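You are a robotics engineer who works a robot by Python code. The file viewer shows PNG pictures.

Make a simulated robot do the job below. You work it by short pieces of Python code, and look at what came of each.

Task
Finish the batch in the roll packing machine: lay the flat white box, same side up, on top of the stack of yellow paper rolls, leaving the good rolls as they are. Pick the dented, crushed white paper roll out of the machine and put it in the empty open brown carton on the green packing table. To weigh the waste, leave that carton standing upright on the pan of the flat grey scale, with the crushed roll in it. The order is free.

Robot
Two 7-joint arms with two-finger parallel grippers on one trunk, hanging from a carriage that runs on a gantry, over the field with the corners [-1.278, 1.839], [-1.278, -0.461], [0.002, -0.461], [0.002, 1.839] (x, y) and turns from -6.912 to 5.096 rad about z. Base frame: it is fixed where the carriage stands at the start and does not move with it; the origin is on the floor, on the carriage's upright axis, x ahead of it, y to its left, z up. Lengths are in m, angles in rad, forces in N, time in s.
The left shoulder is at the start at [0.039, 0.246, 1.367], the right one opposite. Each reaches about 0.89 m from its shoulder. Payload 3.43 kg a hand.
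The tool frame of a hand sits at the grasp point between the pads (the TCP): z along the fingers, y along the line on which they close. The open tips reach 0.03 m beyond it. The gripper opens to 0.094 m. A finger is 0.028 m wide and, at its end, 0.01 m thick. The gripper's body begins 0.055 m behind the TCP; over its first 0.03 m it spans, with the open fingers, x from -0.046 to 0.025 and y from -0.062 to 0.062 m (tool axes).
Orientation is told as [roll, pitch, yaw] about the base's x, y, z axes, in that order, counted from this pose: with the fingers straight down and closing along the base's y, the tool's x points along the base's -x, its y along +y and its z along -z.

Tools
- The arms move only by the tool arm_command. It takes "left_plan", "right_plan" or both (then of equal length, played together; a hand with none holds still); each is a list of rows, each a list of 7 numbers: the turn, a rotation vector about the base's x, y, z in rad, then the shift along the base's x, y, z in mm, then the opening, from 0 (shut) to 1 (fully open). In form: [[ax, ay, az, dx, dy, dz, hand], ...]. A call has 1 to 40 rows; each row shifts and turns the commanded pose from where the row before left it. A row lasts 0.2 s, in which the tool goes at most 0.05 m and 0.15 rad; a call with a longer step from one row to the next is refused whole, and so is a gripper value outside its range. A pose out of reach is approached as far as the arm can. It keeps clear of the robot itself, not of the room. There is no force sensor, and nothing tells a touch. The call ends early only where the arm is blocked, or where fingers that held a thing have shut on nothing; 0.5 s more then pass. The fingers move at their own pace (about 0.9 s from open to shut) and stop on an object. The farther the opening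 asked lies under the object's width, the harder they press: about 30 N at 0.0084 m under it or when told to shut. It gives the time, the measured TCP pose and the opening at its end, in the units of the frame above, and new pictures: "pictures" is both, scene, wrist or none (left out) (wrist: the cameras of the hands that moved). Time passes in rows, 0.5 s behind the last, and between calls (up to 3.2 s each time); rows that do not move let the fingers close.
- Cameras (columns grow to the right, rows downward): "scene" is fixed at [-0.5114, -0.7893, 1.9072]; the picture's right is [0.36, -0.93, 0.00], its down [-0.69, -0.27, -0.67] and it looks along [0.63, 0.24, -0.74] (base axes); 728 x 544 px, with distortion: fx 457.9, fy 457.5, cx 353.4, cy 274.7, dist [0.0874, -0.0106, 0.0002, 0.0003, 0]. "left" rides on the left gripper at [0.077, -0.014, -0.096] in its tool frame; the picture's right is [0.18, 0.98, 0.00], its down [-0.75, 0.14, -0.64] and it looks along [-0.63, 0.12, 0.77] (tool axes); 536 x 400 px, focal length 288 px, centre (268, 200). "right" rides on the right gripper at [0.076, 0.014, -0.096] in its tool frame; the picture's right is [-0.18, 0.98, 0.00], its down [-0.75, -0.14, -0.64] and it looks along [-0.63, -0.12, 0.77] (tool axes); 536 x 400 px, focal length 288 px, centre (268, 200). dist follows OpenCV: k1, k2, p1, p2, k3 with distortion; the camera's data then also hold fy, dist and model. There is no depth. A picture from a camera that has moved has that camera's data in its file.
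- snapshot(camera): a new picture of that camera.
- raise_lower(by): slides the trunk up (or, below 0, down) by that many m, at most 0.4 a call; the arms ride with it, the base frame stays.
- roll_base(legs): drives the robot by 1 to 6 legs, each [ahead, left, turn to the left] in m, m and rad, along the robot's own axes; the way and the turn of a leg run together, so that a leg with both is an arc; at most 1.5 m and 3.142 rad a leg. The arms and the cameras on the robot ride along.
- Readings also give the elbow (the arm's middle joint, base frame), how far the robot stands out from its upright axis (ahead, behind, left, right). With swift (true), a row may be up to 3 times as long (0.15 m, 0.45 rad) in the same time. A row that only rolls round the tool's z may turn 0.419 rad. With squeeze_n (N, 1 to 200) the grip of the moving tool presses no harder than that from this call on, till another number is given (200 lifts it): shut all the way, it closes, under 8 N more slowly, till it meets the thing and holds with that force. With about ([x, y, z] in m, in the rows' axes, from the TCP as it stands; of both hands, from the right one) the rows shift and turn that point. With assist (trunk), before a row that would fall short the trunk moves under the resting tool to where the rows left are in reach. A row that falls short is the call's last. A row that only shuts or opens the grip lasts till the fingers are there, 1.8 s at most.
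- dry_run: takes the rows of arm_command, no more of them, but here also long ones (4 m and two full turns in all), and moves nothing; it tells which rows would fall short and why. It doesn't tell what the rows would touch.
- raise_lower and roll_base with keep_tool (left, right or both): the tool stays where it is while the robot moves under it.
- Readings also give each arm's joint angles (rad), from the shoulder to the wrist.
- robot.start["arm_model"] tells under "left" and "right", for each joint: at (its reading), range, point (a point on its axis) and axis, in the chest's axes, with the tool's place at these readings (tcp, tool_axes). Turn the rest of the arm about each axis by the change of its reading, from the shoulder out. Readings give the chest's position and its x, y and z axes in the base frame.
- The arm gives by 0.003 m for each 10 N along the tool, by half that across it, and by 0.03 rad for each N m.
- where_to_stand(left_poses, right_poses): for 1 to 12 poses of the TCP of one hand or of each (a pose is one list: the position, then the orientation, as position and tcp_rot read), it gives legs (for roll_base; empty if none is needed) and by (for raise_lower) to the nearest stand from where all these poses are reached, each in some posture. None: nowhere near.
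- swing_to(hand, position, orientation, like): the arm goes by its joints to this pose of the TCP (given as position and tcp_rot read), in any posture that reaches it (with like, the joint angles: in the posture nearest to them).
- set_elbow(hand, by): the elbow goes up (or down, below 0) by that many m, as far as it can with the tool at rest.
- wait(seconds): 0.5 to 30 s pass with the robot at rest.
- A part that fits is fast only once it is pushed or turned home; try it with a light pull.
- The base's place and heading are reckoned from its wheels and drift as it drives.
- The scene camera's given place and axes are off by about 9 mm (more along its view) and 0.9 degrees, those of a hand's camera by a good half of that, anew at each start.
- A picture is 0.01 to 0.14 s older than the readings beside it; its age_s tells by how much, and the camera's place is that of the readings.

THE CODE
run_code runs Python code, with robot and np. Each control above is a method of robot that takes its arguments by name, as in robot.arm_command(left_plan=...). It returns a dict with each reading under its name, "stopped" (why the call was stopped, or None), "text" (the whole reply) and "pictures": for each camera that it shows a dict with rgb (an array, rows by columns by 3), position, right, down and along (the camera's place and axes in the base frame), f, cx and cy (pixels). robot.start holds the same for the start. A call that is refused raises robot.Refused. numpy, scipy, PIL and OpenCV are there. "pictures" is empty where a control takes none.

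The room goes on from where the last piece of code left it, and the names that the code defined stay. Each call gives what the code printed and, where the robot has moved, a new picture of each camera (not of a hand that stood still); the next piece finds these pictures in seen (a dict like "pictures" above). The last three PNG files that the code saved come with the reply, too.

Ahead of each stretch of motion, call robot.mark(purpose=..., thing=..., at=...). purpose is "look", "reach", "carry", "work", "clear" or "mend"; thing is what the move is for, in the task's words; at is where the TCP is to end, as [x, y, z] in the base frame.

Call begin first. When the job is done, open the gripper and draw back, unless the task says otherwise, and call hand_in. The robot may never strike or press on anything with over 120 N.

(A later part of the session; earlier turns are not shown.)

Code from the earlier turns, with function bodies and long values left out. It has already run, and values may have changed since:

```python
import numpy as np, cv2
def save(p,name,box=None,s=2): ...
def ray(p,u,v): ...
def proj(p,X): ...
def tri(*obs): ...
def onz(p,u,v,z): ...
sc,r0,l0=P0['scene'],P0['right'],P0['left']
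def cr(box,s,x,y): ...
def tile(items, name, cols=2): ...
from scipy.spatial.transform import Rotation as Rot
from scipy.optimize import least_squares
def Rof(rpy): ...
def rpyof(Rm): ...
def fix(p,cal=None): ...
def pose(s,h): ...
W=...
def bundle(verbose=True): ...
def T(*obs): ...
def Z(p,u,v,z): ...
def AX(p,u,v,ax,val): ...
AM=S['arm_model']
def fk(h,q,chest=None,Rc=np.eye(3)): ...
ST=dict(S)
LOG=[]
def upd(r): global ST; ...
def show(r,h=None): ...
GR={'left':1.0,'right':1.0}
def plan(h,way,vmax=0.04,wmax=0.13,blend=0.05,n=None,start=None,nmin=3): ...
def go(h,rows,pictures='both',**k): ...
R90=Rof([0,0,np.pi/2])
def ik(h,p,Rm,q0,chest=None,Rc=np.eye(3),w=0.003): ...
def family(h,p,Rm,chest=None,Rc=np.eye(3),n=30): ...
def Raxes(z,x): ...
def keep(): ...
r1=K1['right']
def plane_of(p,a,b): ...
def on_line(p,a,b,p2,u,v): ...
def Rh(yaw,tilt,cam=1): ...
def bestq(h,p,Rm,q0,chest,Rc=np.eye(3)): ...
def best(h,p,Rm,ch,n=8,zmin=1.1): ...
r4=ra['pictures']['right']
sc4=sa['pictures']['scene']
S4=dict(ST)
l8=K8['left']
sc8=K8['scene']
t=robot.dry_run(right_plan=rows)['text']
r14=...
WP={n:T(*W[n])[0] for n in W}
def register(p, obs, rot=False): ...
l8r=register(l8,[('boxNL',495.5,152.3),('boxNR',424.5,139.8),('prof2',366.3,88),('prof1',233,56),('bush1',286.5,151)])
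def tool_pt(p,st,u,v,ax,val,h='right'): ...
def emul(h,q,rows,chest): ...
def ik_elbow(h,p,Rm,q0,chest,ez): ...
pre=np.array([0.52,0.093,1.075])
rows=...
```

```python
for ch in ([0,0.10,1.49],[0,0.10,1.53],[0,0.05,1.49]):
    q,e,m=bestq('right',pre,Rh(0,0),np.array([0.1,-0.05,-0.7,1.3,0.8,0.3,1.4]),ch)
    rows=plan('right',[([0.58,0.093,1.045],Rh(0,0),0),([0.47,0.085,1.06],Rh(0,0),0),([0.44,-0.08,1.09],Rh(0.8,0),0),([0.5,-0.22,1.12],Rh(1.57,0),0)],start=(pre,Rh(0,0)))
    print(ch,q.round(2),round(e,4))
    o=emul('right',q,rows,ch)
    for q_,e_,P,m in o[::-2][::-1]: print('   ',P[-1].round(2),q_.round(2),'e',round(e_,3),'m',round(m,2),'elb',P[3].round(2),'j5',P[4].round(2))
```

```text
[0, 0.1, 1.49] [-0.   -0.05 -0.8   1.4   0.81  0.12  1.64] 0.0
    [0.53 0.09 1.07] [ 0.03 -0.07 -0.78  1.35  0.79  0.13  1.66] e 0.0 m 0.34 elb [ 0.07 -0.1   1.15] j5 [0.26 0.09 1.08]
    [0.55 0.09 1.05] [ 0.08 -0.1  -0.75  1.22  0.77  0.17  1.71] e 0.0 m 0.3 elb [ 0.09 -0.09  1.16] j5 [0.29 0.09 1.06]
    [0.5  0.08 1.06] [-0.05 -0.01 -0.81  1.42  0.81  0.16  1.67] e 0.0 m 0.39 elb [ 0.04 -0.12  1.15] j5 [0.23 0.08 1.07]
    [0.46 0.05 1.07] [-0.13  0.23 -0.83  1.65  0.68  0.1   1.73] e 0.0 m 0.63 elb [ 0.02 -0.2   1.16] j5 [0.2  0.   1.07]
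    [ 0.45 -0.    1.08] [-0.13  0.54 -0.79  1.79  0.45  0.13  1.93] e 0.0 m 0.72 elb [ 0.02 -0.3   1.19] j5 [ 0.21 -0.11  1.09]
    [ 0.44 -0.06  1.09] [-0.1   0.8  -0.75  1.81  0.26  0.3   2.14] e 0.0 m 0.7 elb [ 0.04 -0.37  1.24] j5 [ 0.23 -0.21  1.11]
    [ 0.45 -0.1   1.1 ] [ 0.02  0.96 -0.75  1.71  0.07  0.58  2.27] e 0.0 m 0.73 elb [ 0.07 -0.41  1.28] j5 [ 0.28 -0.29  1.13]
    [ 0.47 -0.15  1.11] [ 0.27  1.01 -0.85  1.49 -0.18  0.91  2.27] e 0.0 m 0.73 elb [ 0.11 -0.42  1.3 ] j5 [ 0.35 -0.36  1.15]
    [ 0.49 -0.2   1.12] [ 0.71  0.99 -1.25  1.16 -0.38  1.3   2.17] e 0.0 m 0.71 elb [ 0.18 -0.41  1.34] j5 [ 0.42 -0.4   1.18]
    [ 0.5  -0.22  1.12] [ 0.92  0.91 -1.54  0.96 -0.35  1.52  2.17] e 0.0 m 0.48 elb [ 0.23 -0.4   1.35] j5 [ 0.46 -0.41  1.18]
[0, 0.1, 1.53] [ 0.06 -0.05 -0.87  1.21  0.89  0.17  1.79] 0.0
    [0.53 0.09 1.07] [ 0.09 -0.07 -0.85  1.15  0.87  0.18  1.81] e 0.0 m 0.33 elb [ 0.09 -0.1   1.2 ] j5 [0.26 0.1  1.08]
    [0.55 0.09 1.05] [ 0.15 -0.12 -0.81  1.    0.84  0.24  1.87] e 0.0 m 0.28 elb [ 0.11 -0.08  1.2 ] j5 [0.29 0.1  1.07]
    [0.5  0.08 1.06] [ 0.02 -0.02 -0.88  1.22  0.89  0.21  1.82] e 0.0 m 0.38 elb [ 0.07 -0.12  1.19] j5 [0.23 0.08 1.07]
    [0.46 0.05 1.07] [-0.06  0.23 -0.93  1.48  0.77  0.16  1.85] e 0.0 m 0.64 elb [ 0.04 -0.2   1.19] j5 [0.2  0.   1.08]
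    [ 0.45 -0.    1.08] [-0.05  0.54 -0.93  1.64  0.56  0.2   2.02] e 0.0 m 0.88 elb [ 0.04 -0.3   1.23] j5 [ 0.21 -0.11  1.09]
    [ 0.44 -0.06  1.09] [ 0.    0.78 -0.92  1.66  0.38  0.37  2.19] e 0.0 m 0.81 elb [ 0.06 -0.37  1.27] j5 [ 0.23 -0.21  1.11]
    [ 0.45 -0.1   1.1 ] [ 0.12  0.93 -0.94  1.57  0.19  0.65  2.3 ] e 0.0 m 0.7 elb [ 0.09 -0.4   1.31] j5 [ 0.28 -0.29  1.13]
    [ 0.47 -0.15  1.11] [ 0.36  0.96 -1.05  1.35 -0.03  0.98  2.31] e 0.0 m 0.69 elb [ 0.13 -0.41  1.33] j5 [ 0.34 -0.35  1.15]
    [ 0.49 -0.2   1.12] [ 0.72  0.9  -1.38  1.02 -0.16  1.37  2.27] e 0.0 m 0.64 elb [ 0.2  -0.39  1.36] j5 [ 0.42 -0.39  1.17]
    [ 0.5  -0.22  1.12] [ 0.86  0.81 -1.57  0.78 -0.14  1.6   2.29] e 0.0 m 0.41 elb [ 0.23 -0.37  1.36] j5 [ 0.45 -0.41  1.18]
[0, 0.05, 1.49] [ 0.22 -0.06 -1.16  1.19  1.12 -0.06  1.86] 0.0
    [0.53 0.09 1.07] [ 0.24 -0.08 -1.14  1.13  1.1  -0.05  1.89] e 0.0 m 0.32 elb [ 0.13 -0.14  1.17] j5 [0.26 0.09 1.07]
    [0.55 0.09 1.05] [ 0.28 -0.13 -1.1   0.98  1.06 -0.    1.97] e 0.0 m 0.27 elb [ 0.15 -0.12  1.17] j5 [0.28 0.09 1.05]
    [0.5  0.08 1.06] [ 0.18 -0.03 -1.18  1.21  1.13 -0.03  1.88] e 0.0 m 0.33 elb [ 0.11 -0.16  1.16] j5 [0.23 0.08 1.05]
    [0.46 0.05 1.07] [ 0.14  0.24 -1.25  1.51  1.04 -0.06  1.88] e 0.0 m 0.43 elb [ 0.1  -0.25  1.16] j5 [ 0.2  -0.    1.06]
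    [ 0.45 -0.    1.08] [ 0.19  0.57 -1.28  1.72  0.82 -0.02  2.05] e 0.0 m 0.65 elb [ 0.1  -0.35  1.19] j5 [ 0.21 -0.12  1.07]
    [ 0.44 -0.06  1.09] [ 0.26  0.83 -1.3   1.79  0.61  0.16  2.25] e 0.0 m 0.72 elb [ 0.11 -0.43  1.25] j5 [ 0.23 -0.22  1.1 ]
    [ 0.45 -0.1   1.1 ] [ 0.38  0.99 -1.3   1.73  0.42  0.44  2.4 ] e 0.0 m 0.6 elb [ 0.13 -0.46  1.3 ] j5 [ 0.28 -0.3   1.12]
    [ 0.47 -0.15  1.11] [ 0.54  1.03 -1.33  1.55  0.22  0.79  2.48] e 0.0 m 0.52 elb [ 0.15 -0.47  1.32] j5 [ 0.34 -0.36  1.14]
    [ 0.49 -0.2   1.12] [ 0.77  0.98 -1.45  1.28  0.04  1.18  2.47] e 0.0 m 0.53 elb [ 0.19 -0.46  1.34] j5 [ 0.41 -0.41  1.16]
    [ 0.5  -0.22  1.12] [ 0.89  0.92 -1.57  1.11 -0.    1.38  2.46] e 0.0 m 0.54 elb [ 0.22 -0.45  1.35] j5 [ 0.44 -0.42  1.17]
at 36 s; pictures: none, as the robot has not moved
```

```python
ch=[0,0.09,1.506]
pre=np.array([0.50,0.085,1.10])
qg,e,m=bestq('right',pre,Rh(0,0),np.array([0.06,0.0,-0.9,1.3,0.9,0.15,1.75]),ch);print(qg.round(2),e,m)
q0=np.array(ST['right_joint angles'])
def camof(t,Rm):
    return dict(cam='right',position=t+Rm@[0.076,0.014,-0.096],right=Rm@[-0.184,0.983,0],down=Rm@[-0.754,-0.141,-0.641],along=Rm@[-0.630,-0.118,0.767],f=287.7,cx=268.,cy=200.)
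pts=np.array([[x,y,0.97] for x in (0.22,0.3,0.38,0.46) for y in (0.03,0.1,0.17)])
def vis(t,Rm):
    c=camof(t,Rm);uv=proj(c,pts);fr=(pts-c['position'])@c['along']>0
    return ''.join('#' if f and 0<u<536 and 0<v<250 else '.' for (u,v),f in zip(uv,fr))
for a in np.linspace(0,1,11):
    q=q0+a*(qg-q0);P,R_=fk('right',q,ch);print(round(a,1),P[-1].round(3),'elb',P[3].round(2),'z',R_[:,2].round(2),'x',R_[:,0].round(2),vis(P[-1],R_))
for t in ([0.40,-0.05,1.15],[0.38,0.0,1.15],[0.36,0.03,1.15]):
  for pit in (0.6,0.9):
    for yw in (0.0,0.5):
        z=[np.cos(yw)*np.cos(pit),np.sin(yw)*np.cos(pit),-np.sin(pit)]
        Rm=Raxes(z,[0,0,1]);q,e,m=bestq('right',np.array(t),Rm,qg,ch);print(t,pit,yw,vis(np.array(t),Rm),q.round(2),round(e,3),round(m,2))
```

```text
[ 0.01  0.01 -0.92  1.46  0.93  0.05  1.67] 1.444766954547677e-07 0.4133275536230944
0.0 [ 0.101 -0.433  1.24 ] elb [-0.05 -0.38  1.75] z [-0. -0. -1.] x [ 0. -1.  0.] ............
0.1 [ 0.176 -0.402  1.187] elb [-0.02 -0.44  1.69] z [ 0.15  0.16 -0.98] x [-0.06 -0.98 -0.17] ............
0.2 [ 0.246 -0.352  1.143] elb [ 0.01 -0.48  1.62] z [ 0.28  0.33 -0.9 ] x [-0.14 -0.92 -0.38] ############
0.3 [ 0.31  -0.289  1.11 ] elb [ 0.04 -0.49  1.54] z [ 0.41  0.48 -0.77] x [-0.21 -0.77 -0.6 ] ############
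0.4 [ 0.365 -0.221  1.091] elb [ 0.06 -0.49  1.46] z [ 0.53  0.59 -0.6 ] x [-0.28 -0.55 -0.79] ...#########
0.5 [ 0.411 -0.154  1.083] elb [ 0.08 -0.47  1.38] z [ 0.65  0.64 -0.41] x [-0.33 -0.24 -0.91] ...........#
0.6 [ 0.449 -0.093  1.083] elb [ 0.09 -0.43  1.31] z [ 0.75  0.62 -0.22] x [-0.36  0.1  -0.93] ............
0.7 [ 0.477 -0.04   1.088] elb [ 0.09 -0.37  1.25] z [ 0.85  0.52 -0.07] x [-0.34  0.45 -0.83] ............
0.8 [0.496 0.005 1.094] elb [ 0.08 -0.3   1.2 ] z [0.93 0.37 0.03] x [-0.28  0.74 -0.61] ............
0.9 [0.504 0.046 1.098] elb [ 0.07 -0.22  1.17] z [0.98 0.19 0.05] x [-0.16  0.93 -0.32] ............
1.0 [0.5   0.085 1.1  ] elb [ 0.06 -0.14  1.17] z [ 1. -0.  0.] x [0. 1. 0.] ............
[0.4, -0.05, 1.15] 0.6 0.0 .........### [-0.46 -0.02 -0.51  2.3   0.72 -0.75  2.66] 0.0 0.21
[0.4, -0.05, 1.15] 0.6 0.5 ......###### [-0.47 -0.4   0.19  2.3  -0.76 -0.9   3.  ] 0.019 0.0
[0.4, -0.05, 1.15] 0.9 0.0 ......###### [-0.23 -0.3  -0.47  2.27  1.4  -1.01  1.86] 0.001 0.07
[0.4, -0.05, 1.15] 0.9 0.5 ....######## [-0.21 -0.36 -0.23  2.3   1.19 -1.45  1.46] 0.001 0.04
[0.38, 0.0, 1.15] 0.6 0.0 ......#..### [-0.31  0.11 -0.84  2.25  1.12 -0.69  2.62] 0.0 0.26
[0.38, 0.0, 1.15] 0.6 0.5 ......###### [-0.57 -0.26 -0.04  2.33 -0.53 -0.89  3.  ] 0.0 0.0
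[0.38, 0.0, 1.15] 0.9 0.0 ......###### [-0.31 -0.36 -0.62  2.25  1.4  -0.86  1.91] 0.0 0.04
[0.38, 0.0, 1.15] 0.9 0.5 ....######## [-0.4  -0.12 -0.32  2.34  0.16 -1.34  2.65] 0.0 0.17
[0.36, 0.03, 1.15] 0.6 0.0 ......###### [-0.39 -0.   -0.88  2.24  1.12 -0.58  2.54] 0.0 0.28
[0.36, 0.03, 1.15] 0.6 0.5 .....####### [-0.64 -0.16 -0.26  2.35 -0.21 -0.86  2.85] 0.0 0.15
[0.36, 0.03, 1.15] 0.9 0.0 ...#..###### [-0.38 -0.38 -0.72  2.24  1.39 -0.76  1.95] 0.0 0.02
[0.36, 0.03, 1.15] 0.9 0.5 ...######### [-0.29 -0.06 -0.67  2.32  1.11 -1.28  2.01] 0.0 0.19
at 36 s; pictures: none, as the robot has not moved
```

```python
robot.mark(purpose="reach",thing="flat white box",at=[0.58,0.093,1.045])
qm=q0+0.28*(qg-q0);Pm,Rmid=fk('right',qm,ch)
r=upd(robot.raise_lower(by=0.14));print(r['stopped'],r['chest position'])
r=upd(robot.roll_base(legs=[[0,0.21,0]]));print(r['stopped'],r['chest position'],r['robot x, y, heading']); sc15=r['pictures']['scene']
if r['stopped'] is None:
    r=upd(robot.swing_to(hand='right',position=[float(v) for v in Pm[-1]+[0,0,0.04]],orientation=[float(v) for v in rpyof(Rmid)],like=[float(v) for v in qm]));print(r['text']);S16=dict(ST)
```

```text
None [-0.0016, -0.1181, 1.5058]
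None [-0.0004, 0.0922, 1.5056] [-0.0046, 0.0936, 0.0]
clock: 43.1
left_position: [0.5349, 0.0435, 1.439]
left_tcp_rot: [0.001, 0.0, 0.0]
left_grip_width: 0.094
left_joint angles: [2.175, -0.188, -2.011, 0.995, -1.468, 0.791, 2.66]
left_elbow: [0.3165, 0.2442, 1.682]
right_position: [0.2965, -0.3024, 1.1565]
right_tcp_rot: [-0.273, -0.59, 1.331]
right_grip_width: 0.0591
right_joint angles: [0.321, 1.92, -1.192, 2.248, -0.141, 0.152, 0.63]
right_elbow: [0.0207, -0.4835, 1.5928]
trunk travel left (down, up): [-0.658, 0.123]
robot x, y, heading: [-0.001, 0.0945, -0.0]
stands out: [0.589, 0.094, 0.313, 0.644]
chest position: [-0.0003, 0.0936, 1.5058]
chest axes: [[1.0, 0.0, 0.0], [0.0, 1.0, 0.0], [0.0, 0.0, 1.0]]
at 43 s; pictures: scene, right, left
```

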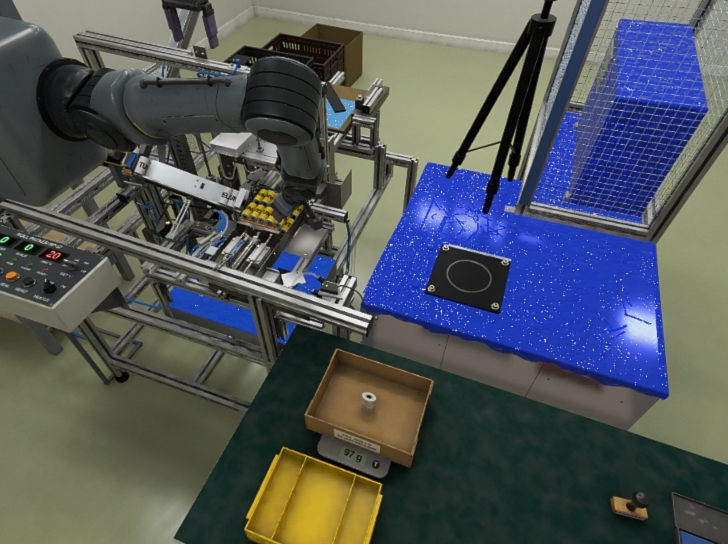

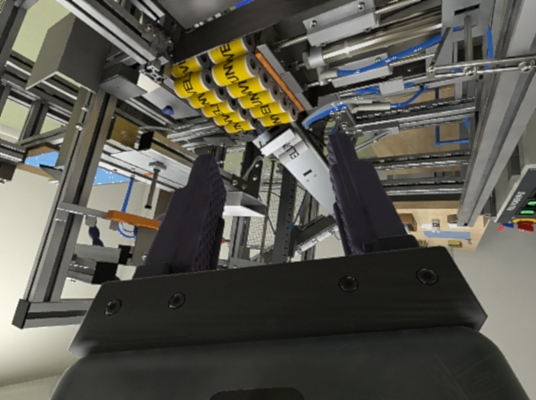

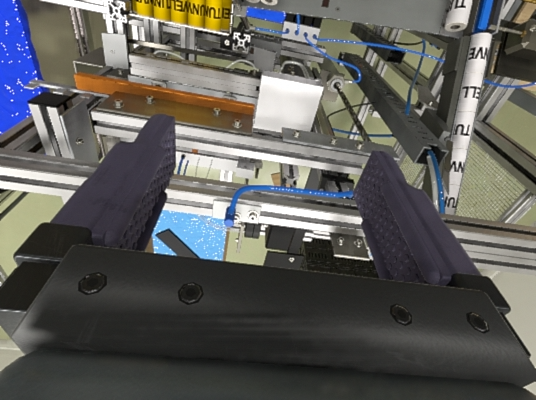

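```python
K16=keep(); r16,l16,sc16=K16['right'],K16['left'],K16['scene']
tile([(r16,(200,70,440,260),6)],'a.png')
tile([(sc16,(90,125,280,270),7)],'b.png')
tile([(l16,(90,0,360,150),5)],'c.png')
print(proj(fix(l16),[WP[n] for n in ('boxNL','boxNR','prof1','prof2')]))
print(proj(fix(r16),[WP[n] for n in ('boxNL','boxNR','prof1','core0','core4','blk1')]))
```

```text
[[322.6952277   85.87027258]
 [260.90865476  73.85884617]
 [114.67141771   9.1378839 ]
 [240.42508732  41.45159547]]
[[264.57029955 214.19643114]
 [239.02997613 203.60195543]
 [152.86194145  72.38174513]
 [251.90700086  62.57568109]
 [207.61914913  76.55801811]
 [312.33787757  21.9673419 ]]
at 43 s; pictures: a.png, b.png, c.png
```

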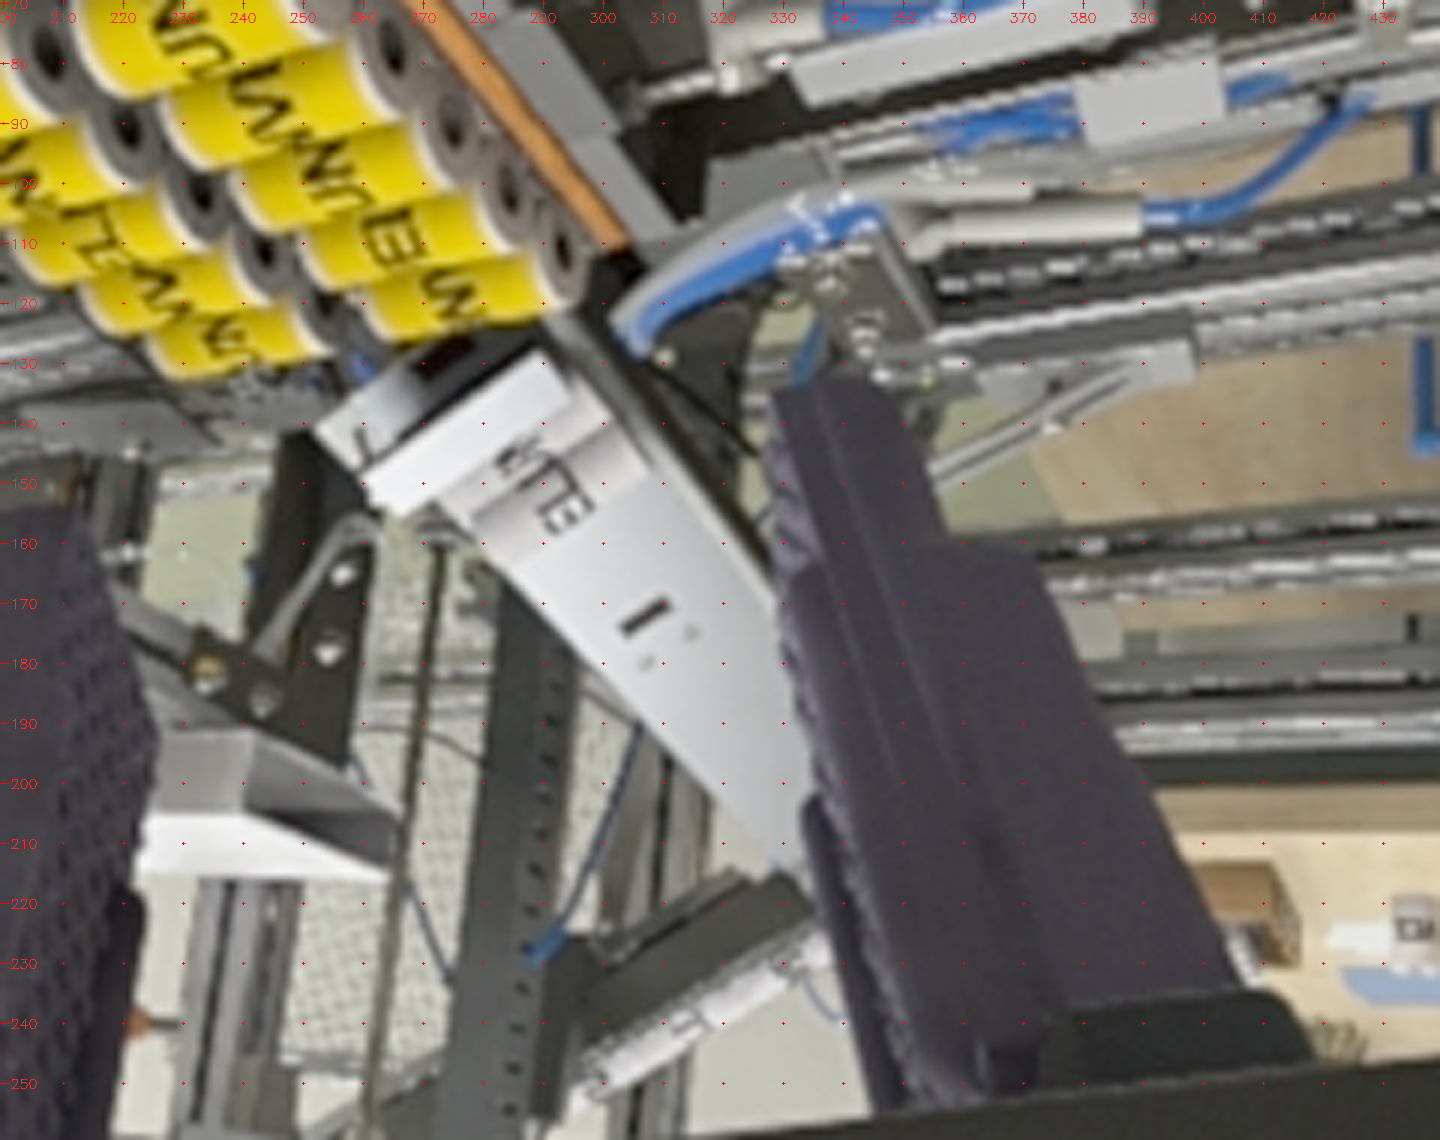

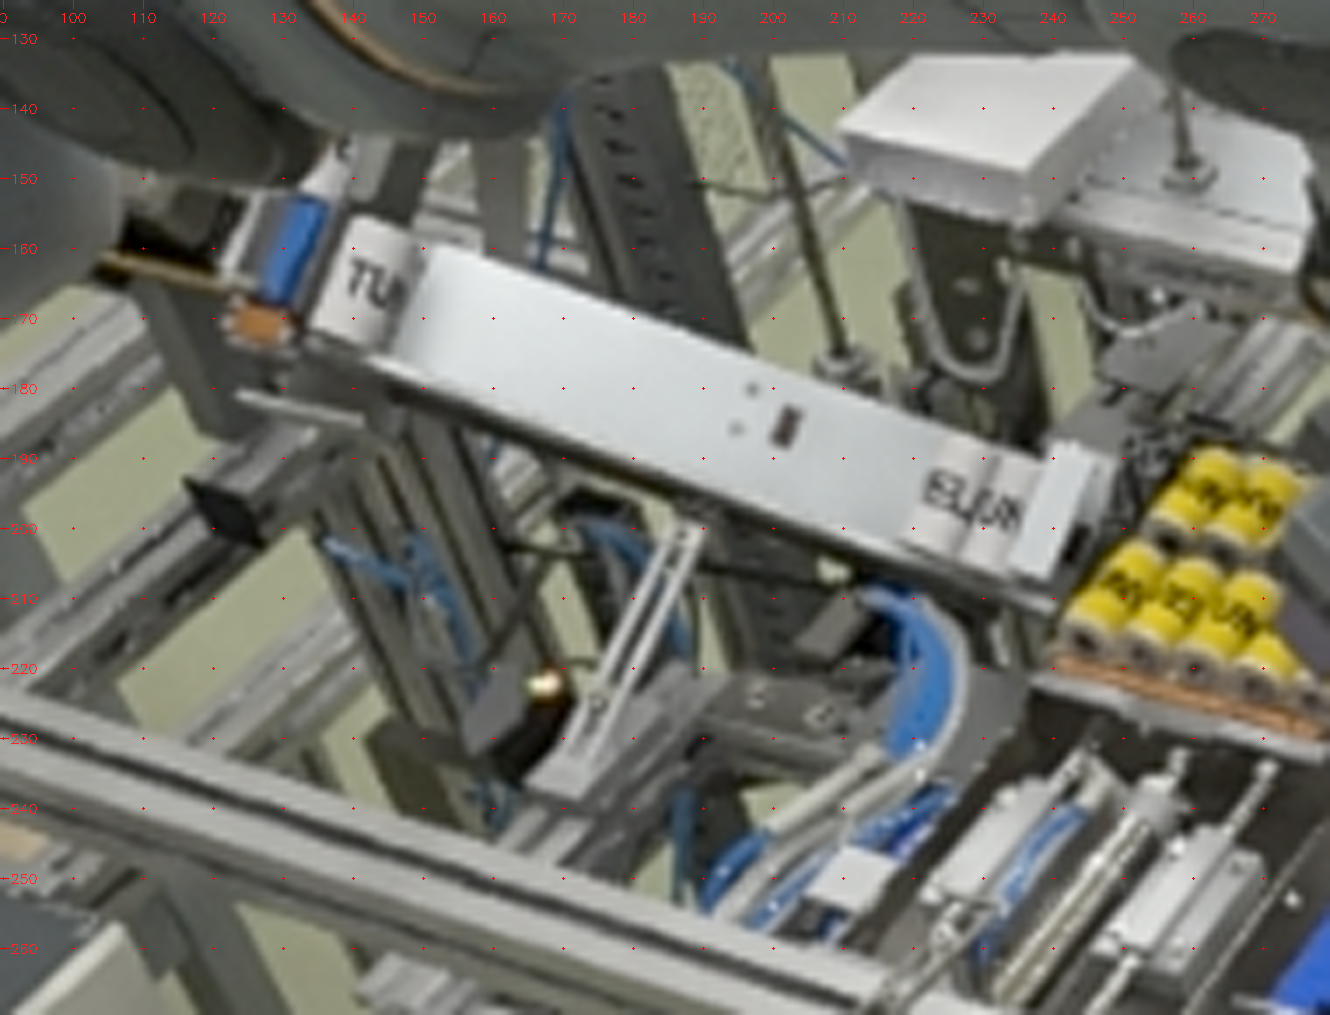

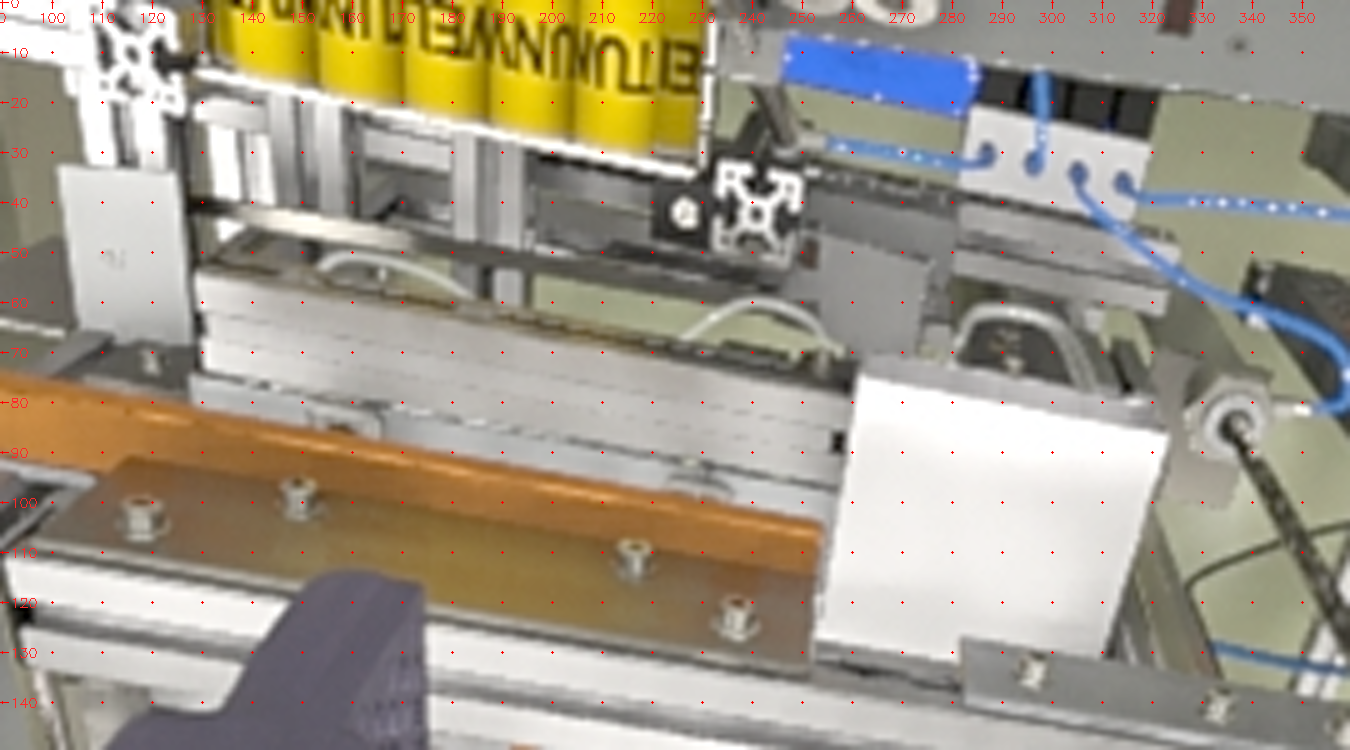

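```python
l16r=register(l16,[('boxNL',323,86),('boxNR',261.3,74),('prof1',115,9.5),('prof2',241,42)])
r16r=register(r16,[('boxNR',239.5,205),('core4',208,78),('core5',221,91.5),('core6',233,102.5),('core7',243.3,112),('core1',265.3,78),('core2',275.3,90.5),('core3',284.5,101.5),('blk1',313,23)])
for nm,o in {
'screw1':[(l0,431.3,21.5),(r16r,315,175),(sc16,194.8,185.8)],
'screw2':[(l0,427.3,38.3),(r16r,307.3,179.8),(sc16,197,180),(l16r,337.4,8.5)],
'brk screw top':[(l0,358,113),(r16r,254.3,177.5),(sc4,227.7,165)],
'brk screw low':[(l0,354,104),(r16r,256.5,164.5),(sc4,229.2,172.6)],
'bar screw':[(l0,318,115.5),(r16r,233.7,181),(sc4,243,159.5),(l16r,254,71.5)],
'bar screw2':[(r16r,243.2,186),(sc4,235,158)],
'cable end':[(r16r,243,177.5),(sc4,235.5,163.5)],
'box bottom NR':[(l0,330.5,114.7),(r16r,241,191),(sc4,237,157)],
'box top NL':[(l0,*cr((280,70),7,917,473)),(r16r,265,215.5),(l16r,323,86)],
'chute end far':[(r16r,259,150),(sc16,245,189)],
'chute end near':[(r16r,290.5,128),(sc16,239,207)],
'hose top':[(r16r,305,127),(sc16,214,210)],
'hose mid':[(r16r,345,106),(sc16,219,232)],
'block':[(r16r,380,85),(sc16,218,248)],
'slot screw':[(r16r,375,140),(sc16,175,225)],
'rod':[(r16r,471,70),(r1,477,149.5)],
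}.items(): print(nm,T(*o))
print('chute far edge',[on_line(l0,(310,34),(536,68),r16r,u,v) for u,v in [(280,163),(300,183),(320,203)]])
print('chute far edge',[on_line(l0,(310,34),(536,68),sc16,u,v) for u,v in [(222,185),(200,176),(170,165)]])
print('bracket edge',[AX(r16r,u,v,0,0.612) for u,v in [(257,195),(260,165),(240,175),(225,190)]])
print('box bottom edge',[AX(r16r,u,v,0,0.599) for u,v in [(241,191),(258,200),(265,205)]])
```

```text
shift [ 0.     -0.0005  0.     -0.0002  0.0006 -0.0003] res 0.3
shift [ 0.0018  0.0009 -0.0024 -0.0007  0.0037 -0.0018] res 1.2
screw1 (array([0.4835, 0.1499, 0.9635]), [0.0005, 0.0007, 0.0003])
screw2 (array([0.5011, 0.1497, 0.9742]), [0.0006, 0.0009, 0.0005, 0.0002])
brk screw top (array([0.6104, 0.0981, 0.9782]), [0.0006, 0.0017, 0.0012])
brk screw low (array([0.6096, 0.0989, 0.9465]), [0.0012, 0.002, 0.0012])
bar screw (array([0.612 , 0.0316, 1.0118]), [0.0009, 0.0031, 0.0032, 0.0012])
bar screw2 (array([0.6174, 0.0683, 1.0084]), [0.0001, 0.0001])
cable end (array([0.622 , 0.0723, 0.9854]), [0.0026, 0.0026])
box bottom NR (array([0.6006, 0.0443, 1.0283]), [0.0008, 0.0011, 0.0018])
box top NL (array([0.5993, 0.1437, 1.0584]), [0.0006, 0.0004, 0.0003])
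chute end far (array([ 0.5241, -0.0161,  0.97  ]), [0.0013, 0.0013])
chute end near (array([ 0.4594, -0.0248,  0.943 ]), [0.0012, 0.0012])
hose top (array([0.5043, 0.1186, 0.8559]), [0.0013, 0.0013])
hose mid (array([0.3763, 0.0092, 0.8962]), [0.0013, 0.0013])
block (array([ 0.3127, -0.0263,  0.8957]), [0.0021, 0.0021])
slot screw (array([0.3607, 0.1655, 0.8878]), [0.0009, 0.0009])
rod (array([ 0.2161, -0.1122,  0.9545]), [0.0129, 0.0129])
chute far edge [array([0.521 , 0.0553, 0.9685]), array([0.5143, 0.1393, 0.984 ]), array([0.506 , 0.2427, 1.0032])]
chute far edge [array([0.5211, 0.0708, 0.9626]), array([0.5141, 0.1445, 0.9833]), array([0.5055, 0.2465, 1.0048])]
bracket edge [array([0.612 , 0.1174, 1.015 ]), array([0.612 , 0.113 , 0.9415]), array([0.612 , 0.0452, 0.9911]), array([0.612 , 0.0059, 1.0371])]
box bottom edge [array([0.599 , 0.0407, 1.0292]), array([0.599 , 0.1058, 1.0307]), array([0.599 , 0.1368, 1.0344])]
at 43 s; pictures: none, as the robot has not moved
```

```python
ch=ST['chest position']; pre=np.array([0.505,0.088,1.095])
qg,e,m=bestq('right',pre,Rh(0,0),qg,ch);print(qg.round(2),e,m)
q0=np.array(ST['right_joint angles']);low=[]
for a in np.linspace(0,1,11):
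    P,R_=fk('right',q0+a*(qg-q0),ch);low.append([(P[-1]+R_@[0.095,0.014,-0.10])[2],P[4][2]-0.05,P[3][2]-0.06])
print(np.min(low,0))
if np.min(low)>1.005:
    r=upd(robot.swing_to(hand='right',position=[float(v) for v in pre],orientation=[float(v) for v in rpyof(Rh(0,0))],like=[float(v) for v in qg]));print(r['stopped'],r['right_position'],r['right_tcp_rot'],r['right_joint angles'],r['right_elbow'])
    if r['stopped'] is None and np.abs(np.array(r['right_joint angles'])-qg).max()<0.4:
        rows=plan('right',[([0.548,0.093,1.046],Rh(0,0),0.62)],vmax=0.025)
        t=robot.dry_run(right_plan=rows)['text'];print(t)
        if t.startswith('every'):
            r=go('right',rows);S17=dict(ST)
```

```text
[ 0.03  0.01 -0.92  1.43  0.92  0.06  1.69] 2.4958833713089717e-08 0.4067860538077494
[1.0386749  1.03730395 1.10744441]
None [0.5032, 0.0876, 1.0946] [1.571, -0.004, -1.57] [0.016, 0.0, -0.901, 1.438, 0.902, 0.066, 1.67] [0.0637, -0.1274, 1.1634]
every row is in reach
stopped None | pos [0.5501, 0.0945, 1.0472] rot [1.574, 0.002, -1.573] w 0.0591 q [0.129, -0.117, -0.81, 1.094, 0.838, 0.197, 1.806] elbow [0.1026, -0.0927, 1.1799] chest [-0.0017, 0.0937, 1.5048]
at 49 s; pictures: scene, right
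```

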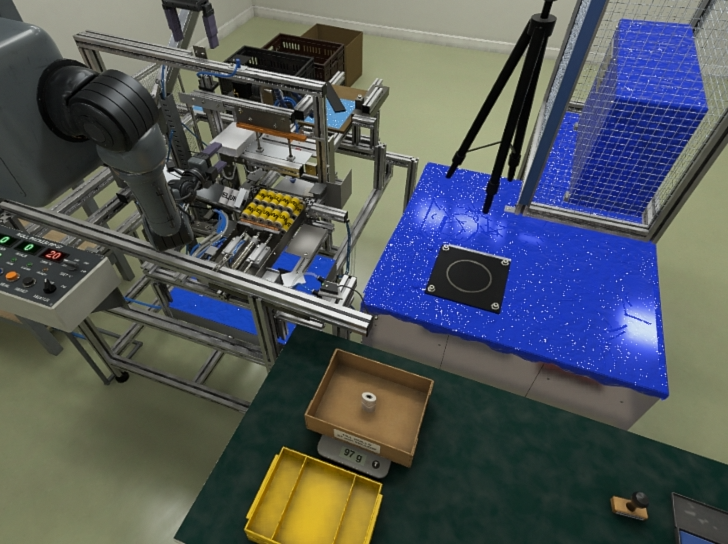

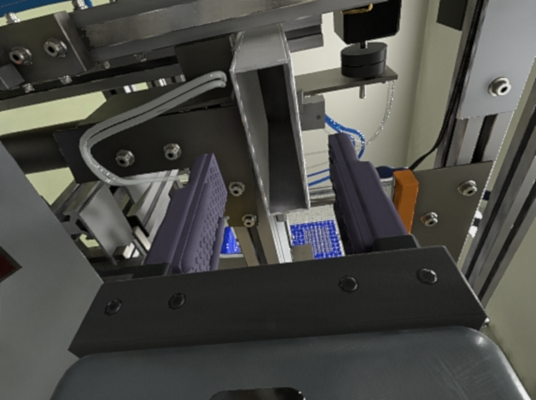

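```python
K17=keep(); r17,sc17=K17['right'],K17['scene']
tile([(r17,(170,15,350,275),5)],'a.png')
im=r17['rgb'].astype(float); b=np.clip(im*2.2,0,255).astype(np.uint8)
tile([(b,(220,20,320,130),7),(b,(235,135,335,245),7)],'b.png')
print(proj(fix(r17),[[0.599,0.1437,1.059],[0.599,0.1437,1.030],[0.599,0.0422,1.059],[0.599,0.0422,1.030],[0.6104,0.0981,0.9782],[0.6096,0.0989,0.9465]]))
```

```text
[[280.56659145  49.61996474]
 [221.86920412  61.64326851]
 [303.40464372 207.30935725]
 [262.61828344 212.79136732]
 [166.60629489 147.98609843]
 [120.00886507 155.32538754]]
at 49 s; pictures: a.png, b.png
```

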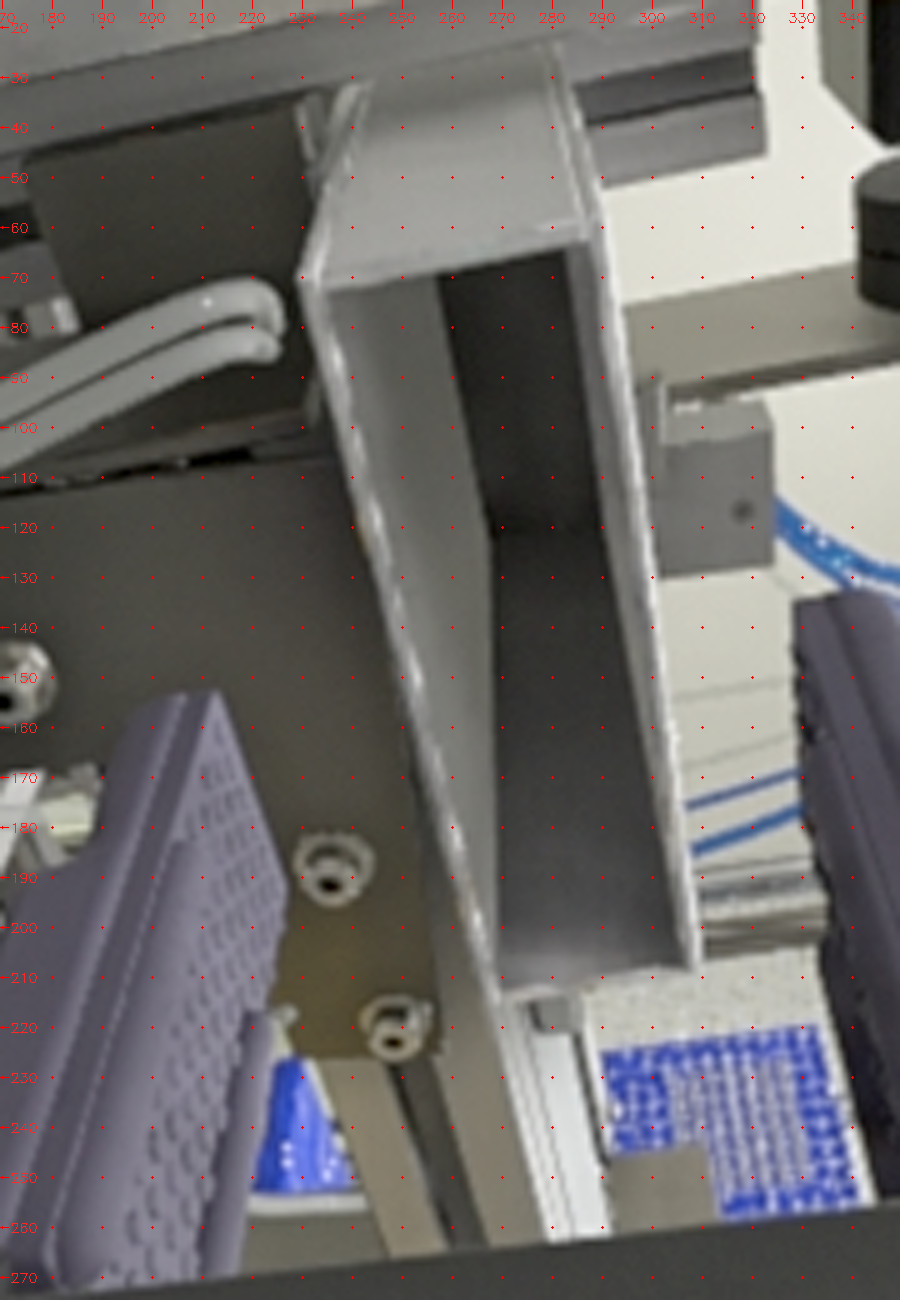

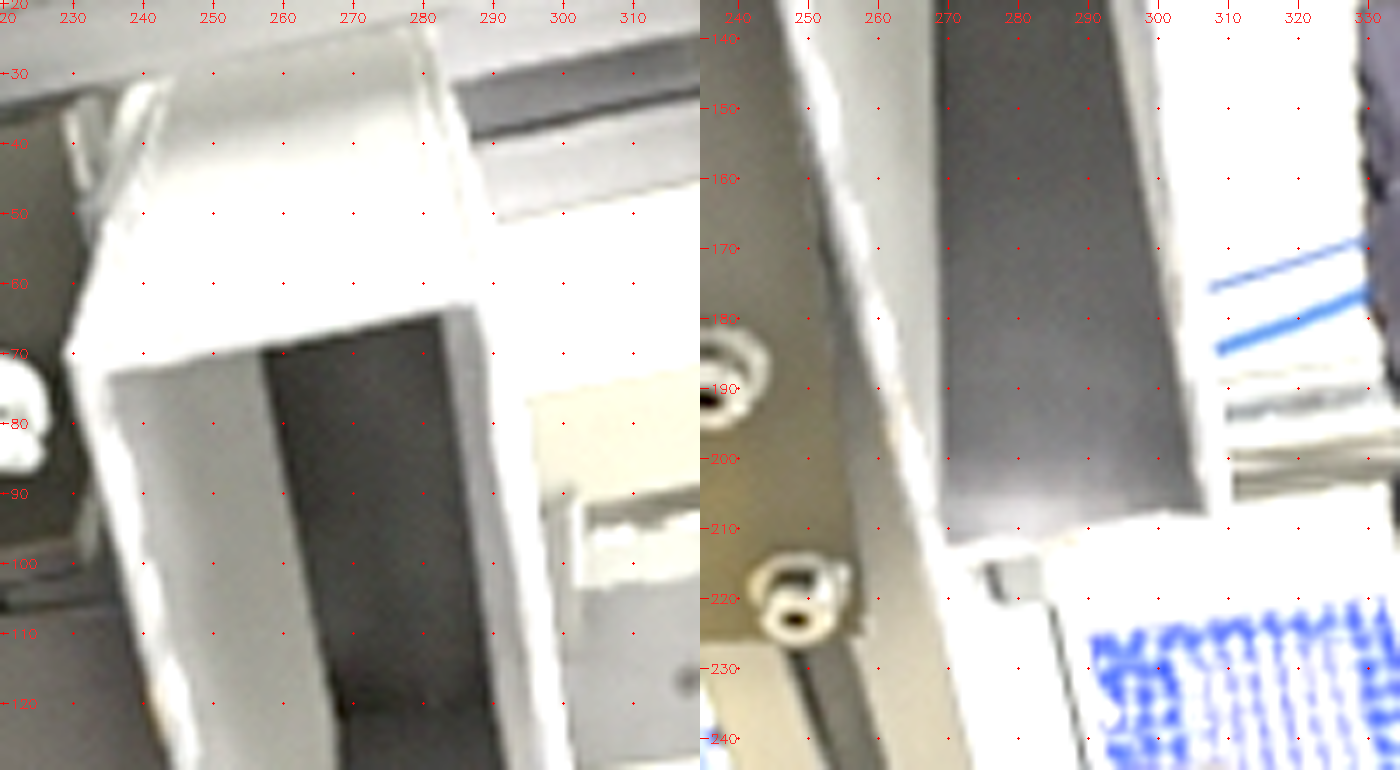

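```python
obs=[([0.599,0.1437,1.059],291.5,59),([0.599,0.1437,1.030],229.3,70),([0.599,0.0422,1.059],310,209),([0.599,0.0422,1.030],268,214.5)]
r17r=register(r17,obs+[([0.6104,0.0981,0.9782],171,154),([0.6096,0.0989,0.9465],122.5,160.5),('bolt1',471,189),('bolt2',430.5,220.5)])
def fitmouth(p,uv,x0=(0.599,0.093,1.059)):
    def f(x):
        c=np.array([[0,.05075,0],[0,.05075,-x[3]],[0,-.05075,0],[0,-.05075,-x[3]]])
        c=Rot.from_rotvec([x[4],0,x[5]]).apply(c)+x[:3]
        return np.concatenate([(proj(fix(p),c)-uv).ravel()/0.7,[(x[3]-0.029)/0.002,x[4]/0.01,x[5]/0.01]])
    s=least_squares(f,[*x0,0.029,0,0],x_scale=0.01);print('mouth top centre',s.x[:3].round(4),'thick',s.x[3].round(4),'rot',s.x[4:].round(4),'res',np.abs(s.fun[:8]*.7).max().round(1));return s.x
mx=fitmouth(r17,np.array([o[1:] for o in obs]))
print('inner',[AX(r17,u,v,0,mx[0]) for u,v in [(287.3,63),(234.8,73),(306.3,208),(270,212.5)]])
print('bracket top edge',[AX(r17,u,v,2,mx[2]-mx[3]) for u,v in [(258,225)]],AX(r17,258,225,0,mx[0]+0.017))
print(T((r17r,248,223),(l0,318,115.5),(sc4,243,159.5)),T((r17r,235.5,191.5),(sc4,235,158)))
print('tips',[tool_pt(r17,S17,u,v,1,s*0.0591/2) for u,v,s in [(213,152.5,-1),(328.3,134.5,1),(206,182,-1)]])
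```

```text
shift [ 0.0006  0.0062 -0.0066 -0.0065 -0.0218 -0.0138] res 3.0
mouth top centre [0.602  0.0876 1.0635] thick 0.0312 rot [-0.0011  0.0048] res 0.7
inner [array([0.602 , 0.1364, 1.0613]), array([0.602 , 0.1366, 1.0344]), array([0.602 , 0.0385, 1.0609]), array([0.602 , 0.0388, 1.0347])]
bracket top edge [array([0.565 , 0.0637, 1.0323])] [0.619  0.0115 1.0195]
(array([0.6089, 0.0307, 1.0148]), [0.0028, 0.0009, 0.002]) (array([0.609 , 0.0619, 1.0126]), [0.0021, 0.0021])
tips [array([ 0.0134, -0.0296,  0.0261]), array([0.0098, 0.0296, 0.0322]), array([ 0.0117, -0.0296,  0.0028])]
at 49 s; pictures: none, as the robot has not moved
```

```python
robot.mark(purpose="reach",thing="flat white box",at=[0.617,0.089,1.0623])
GR['right']=0.18
rows=plan('right',[([0.562,0.089,1.0623],Rh(0,0),0.18),([0.577,0.089,1.0623],Rh(0,0),0.18)],vmax=0.009,blend=0.004)
r=go('right',rows); r18=r['pictures']['right']; S18=dict(ST)
tile([(r18,(170,15,350,275),5)],'a.png')
tile([(sc17,(195,115,265,180),10),(r['pictures']['scene'],(195,115,265,180),10)],'b.png')
```

```text
stopped None | pos [0.5763, 0.0881, 1.0607] rot [1.574, 0.004, -1.571] w 0.0168 q [0.185, -0.106, -0.805, 1.086, 0.819, 0.15, 1.82] elbow [0.1224, -0.0944, 1.1803] chest [-0.0005, 0.0927, 1.507]
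at 51 s; pictures: scene, right, a.png, b.png
```

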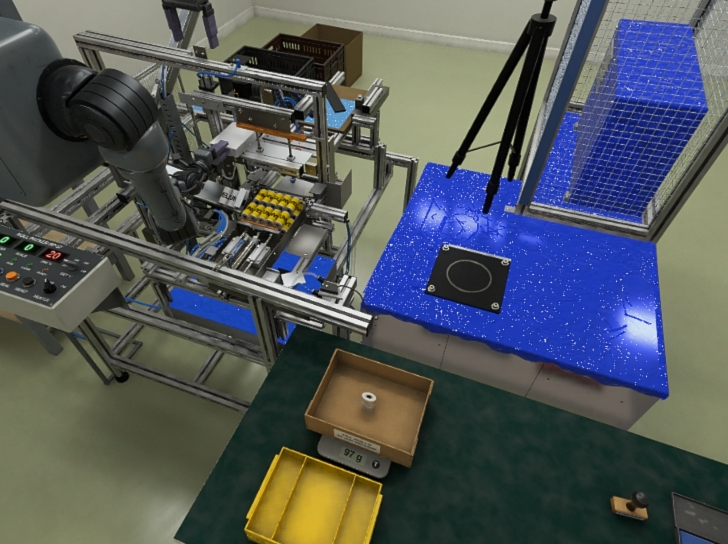

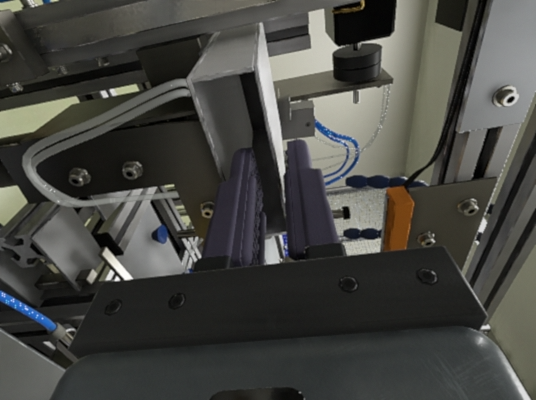

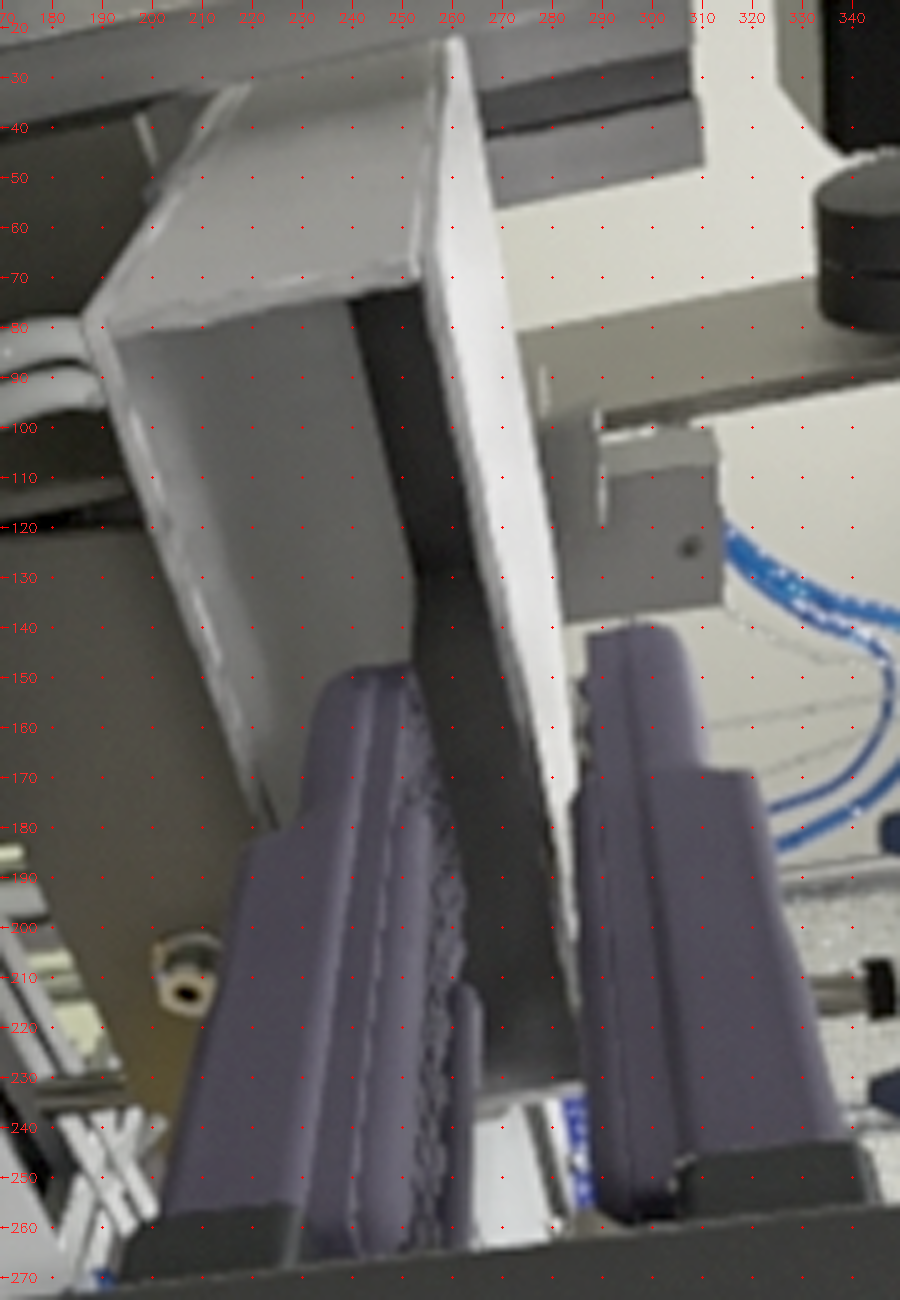

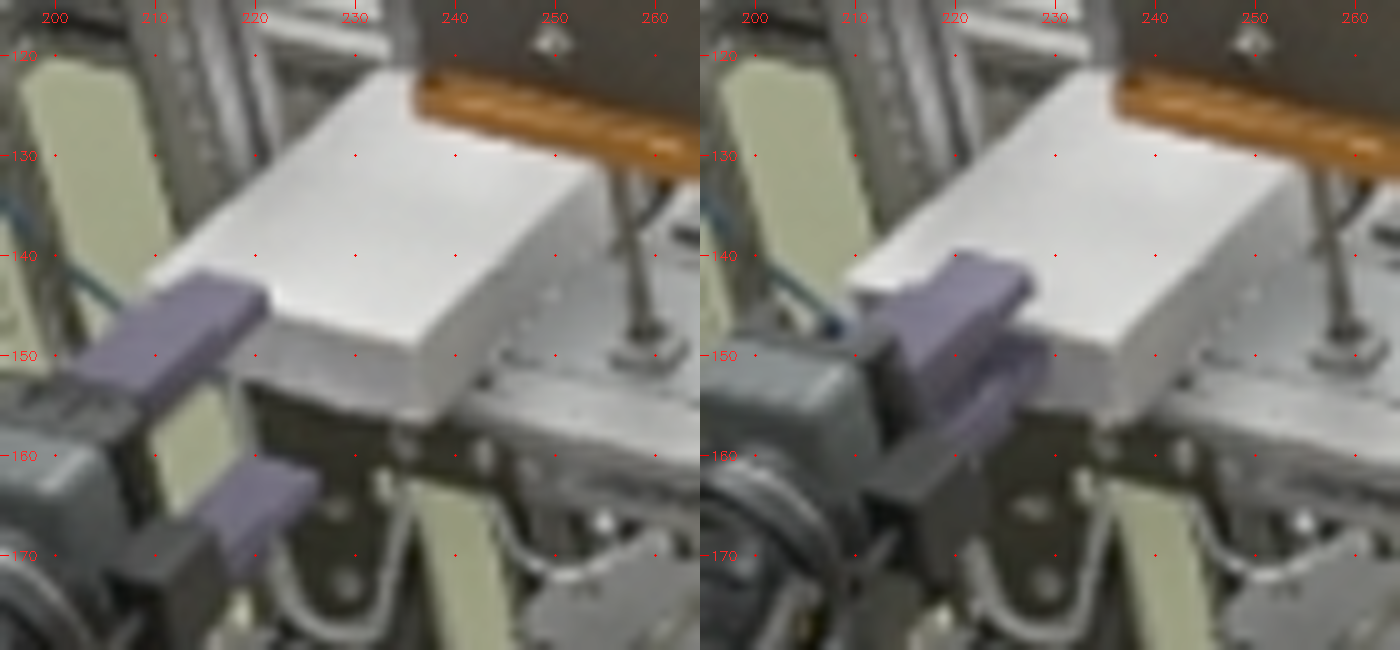

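```python
t,Rm=pose(S18,'right')
for nm,o in {'NLtop':[(r17,291.5,59),(r18,256.5,67)],'NLbot':[(r17,229.3,70),(r18,185,78)],'NLtop_in':[(r17,287.3,63),(r18,253.3,71.3)],'NLbot_in':[(r17,234.8,73),(r18,192,82)],'NRtop_in':[(r17,306.3,208),(r18,286,230.5)],'screw':[(r17,235.5,191.5),(r18,207,213)],'far_in':[(r17,268,122),(r18,252.5,130)]}.items():
    X,e=T(*o);print(nm,X,e,(Rm.T@(X-t)).round(4))
print([tool_pt(r18,S18,u,v,2,0.026) for u,v in [(256.5,67),(253.3,71.3),(185,78),(192,82),(286,230.5),(270.5,150),(214,150)]])
```

```text
NLtop [0.6048 0.1385 1.0637] [0.0013, 0.0013] [0.0504 0.0027 0.0285]
NLbot [0.6095 0.1383 1.0307] [0.0016, 0.0016] [ 0.0501 -0.0303  0.0331]
NLtop_in [0.6108 0.1355 1.0614] [0.0013, 0.0013] [0.0474 0.0004 0.0345]
NLbot_in [0.6101 0.1361 1.0331] [0.0015, 0.0015] [ 0.0479 -0.0279  0.0337]
NRtop_in [0.6224 0.0214 1.0603] [0.0011, 0.0011] [-0.0667 -0.0003  0.0461]
screw [0.6238 0.0469 1.0084] [0.001, 0.001] [-0.0414 -0.0523  0.0473]
far_in [0.7721 0.0321 1.0303] [0.0013, 0.0013] [-0.0561 -0.0308  0.1957]
[array([0.0524, 0.0029, 0.026 ]), array([0.051 , 0.0013, 0.026 ]), array([ 0.0535, -0.0277,  0.026 ]), array([ 0.0514, -0.0254,  0.026 ]), array([-0.0449,  0.0012,  0.026 ]), array([0.0131, 0.0018, 0.026 ]), array([ 0.0181, -0.026 ,  0.026 ])]
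at 51 s; pictures: none, as the robot has not moved
```

```python
def boxshift(a,b):
    A=cv2.cvtColor(a['rgb'],cv2.COLOR_RGB2GRAY).astype(np.float32);B=cv2.cvtColor(b['rgb'],cv2.COLOR_RGB2GRAY).astype(np.float32)
    return float(np.abs(A[144:154,232:240]-B[144:154,232:240]).mean()),float(np.abs(A[119:128,226:235]-B[119:128,226:235]).mean())
r=go('right',[[0,0,0,4,0,1.5,0.18],[0,0,0,4,0,0,0.18]]); r19=r['pictures']['right']; s19=r['pictures']['scene']
print(boxshift(sc17,LOG[-2]['pictures']['scene']),boxshift(sc17,s19))
tile([(sc17,(195,115,265,180),10),(s19,(195,115,265,180),10)],'b.png')
tile([(r18,(160,15,350,275),3),(r19,(160,15,350,275),3)],'a.png')
```

```text
stopped None | pos [0.5843, 0.0865, 1.0639] rot [1.574, 0.004, -1.573] w 0.0168 q [0.204, -0.113, -0.792, 1.066, 0.808, 0.148, 1.822] elbow [0.1291, -0.093, 1.1822] chest [-0.0005, 0.0926, 1.507]
(5.925000190734863, 0.9506173133850098) (11.837499618530273, 0.9382715821266174)
at 51 s; pictures: scene, right, b.png, a.png
```

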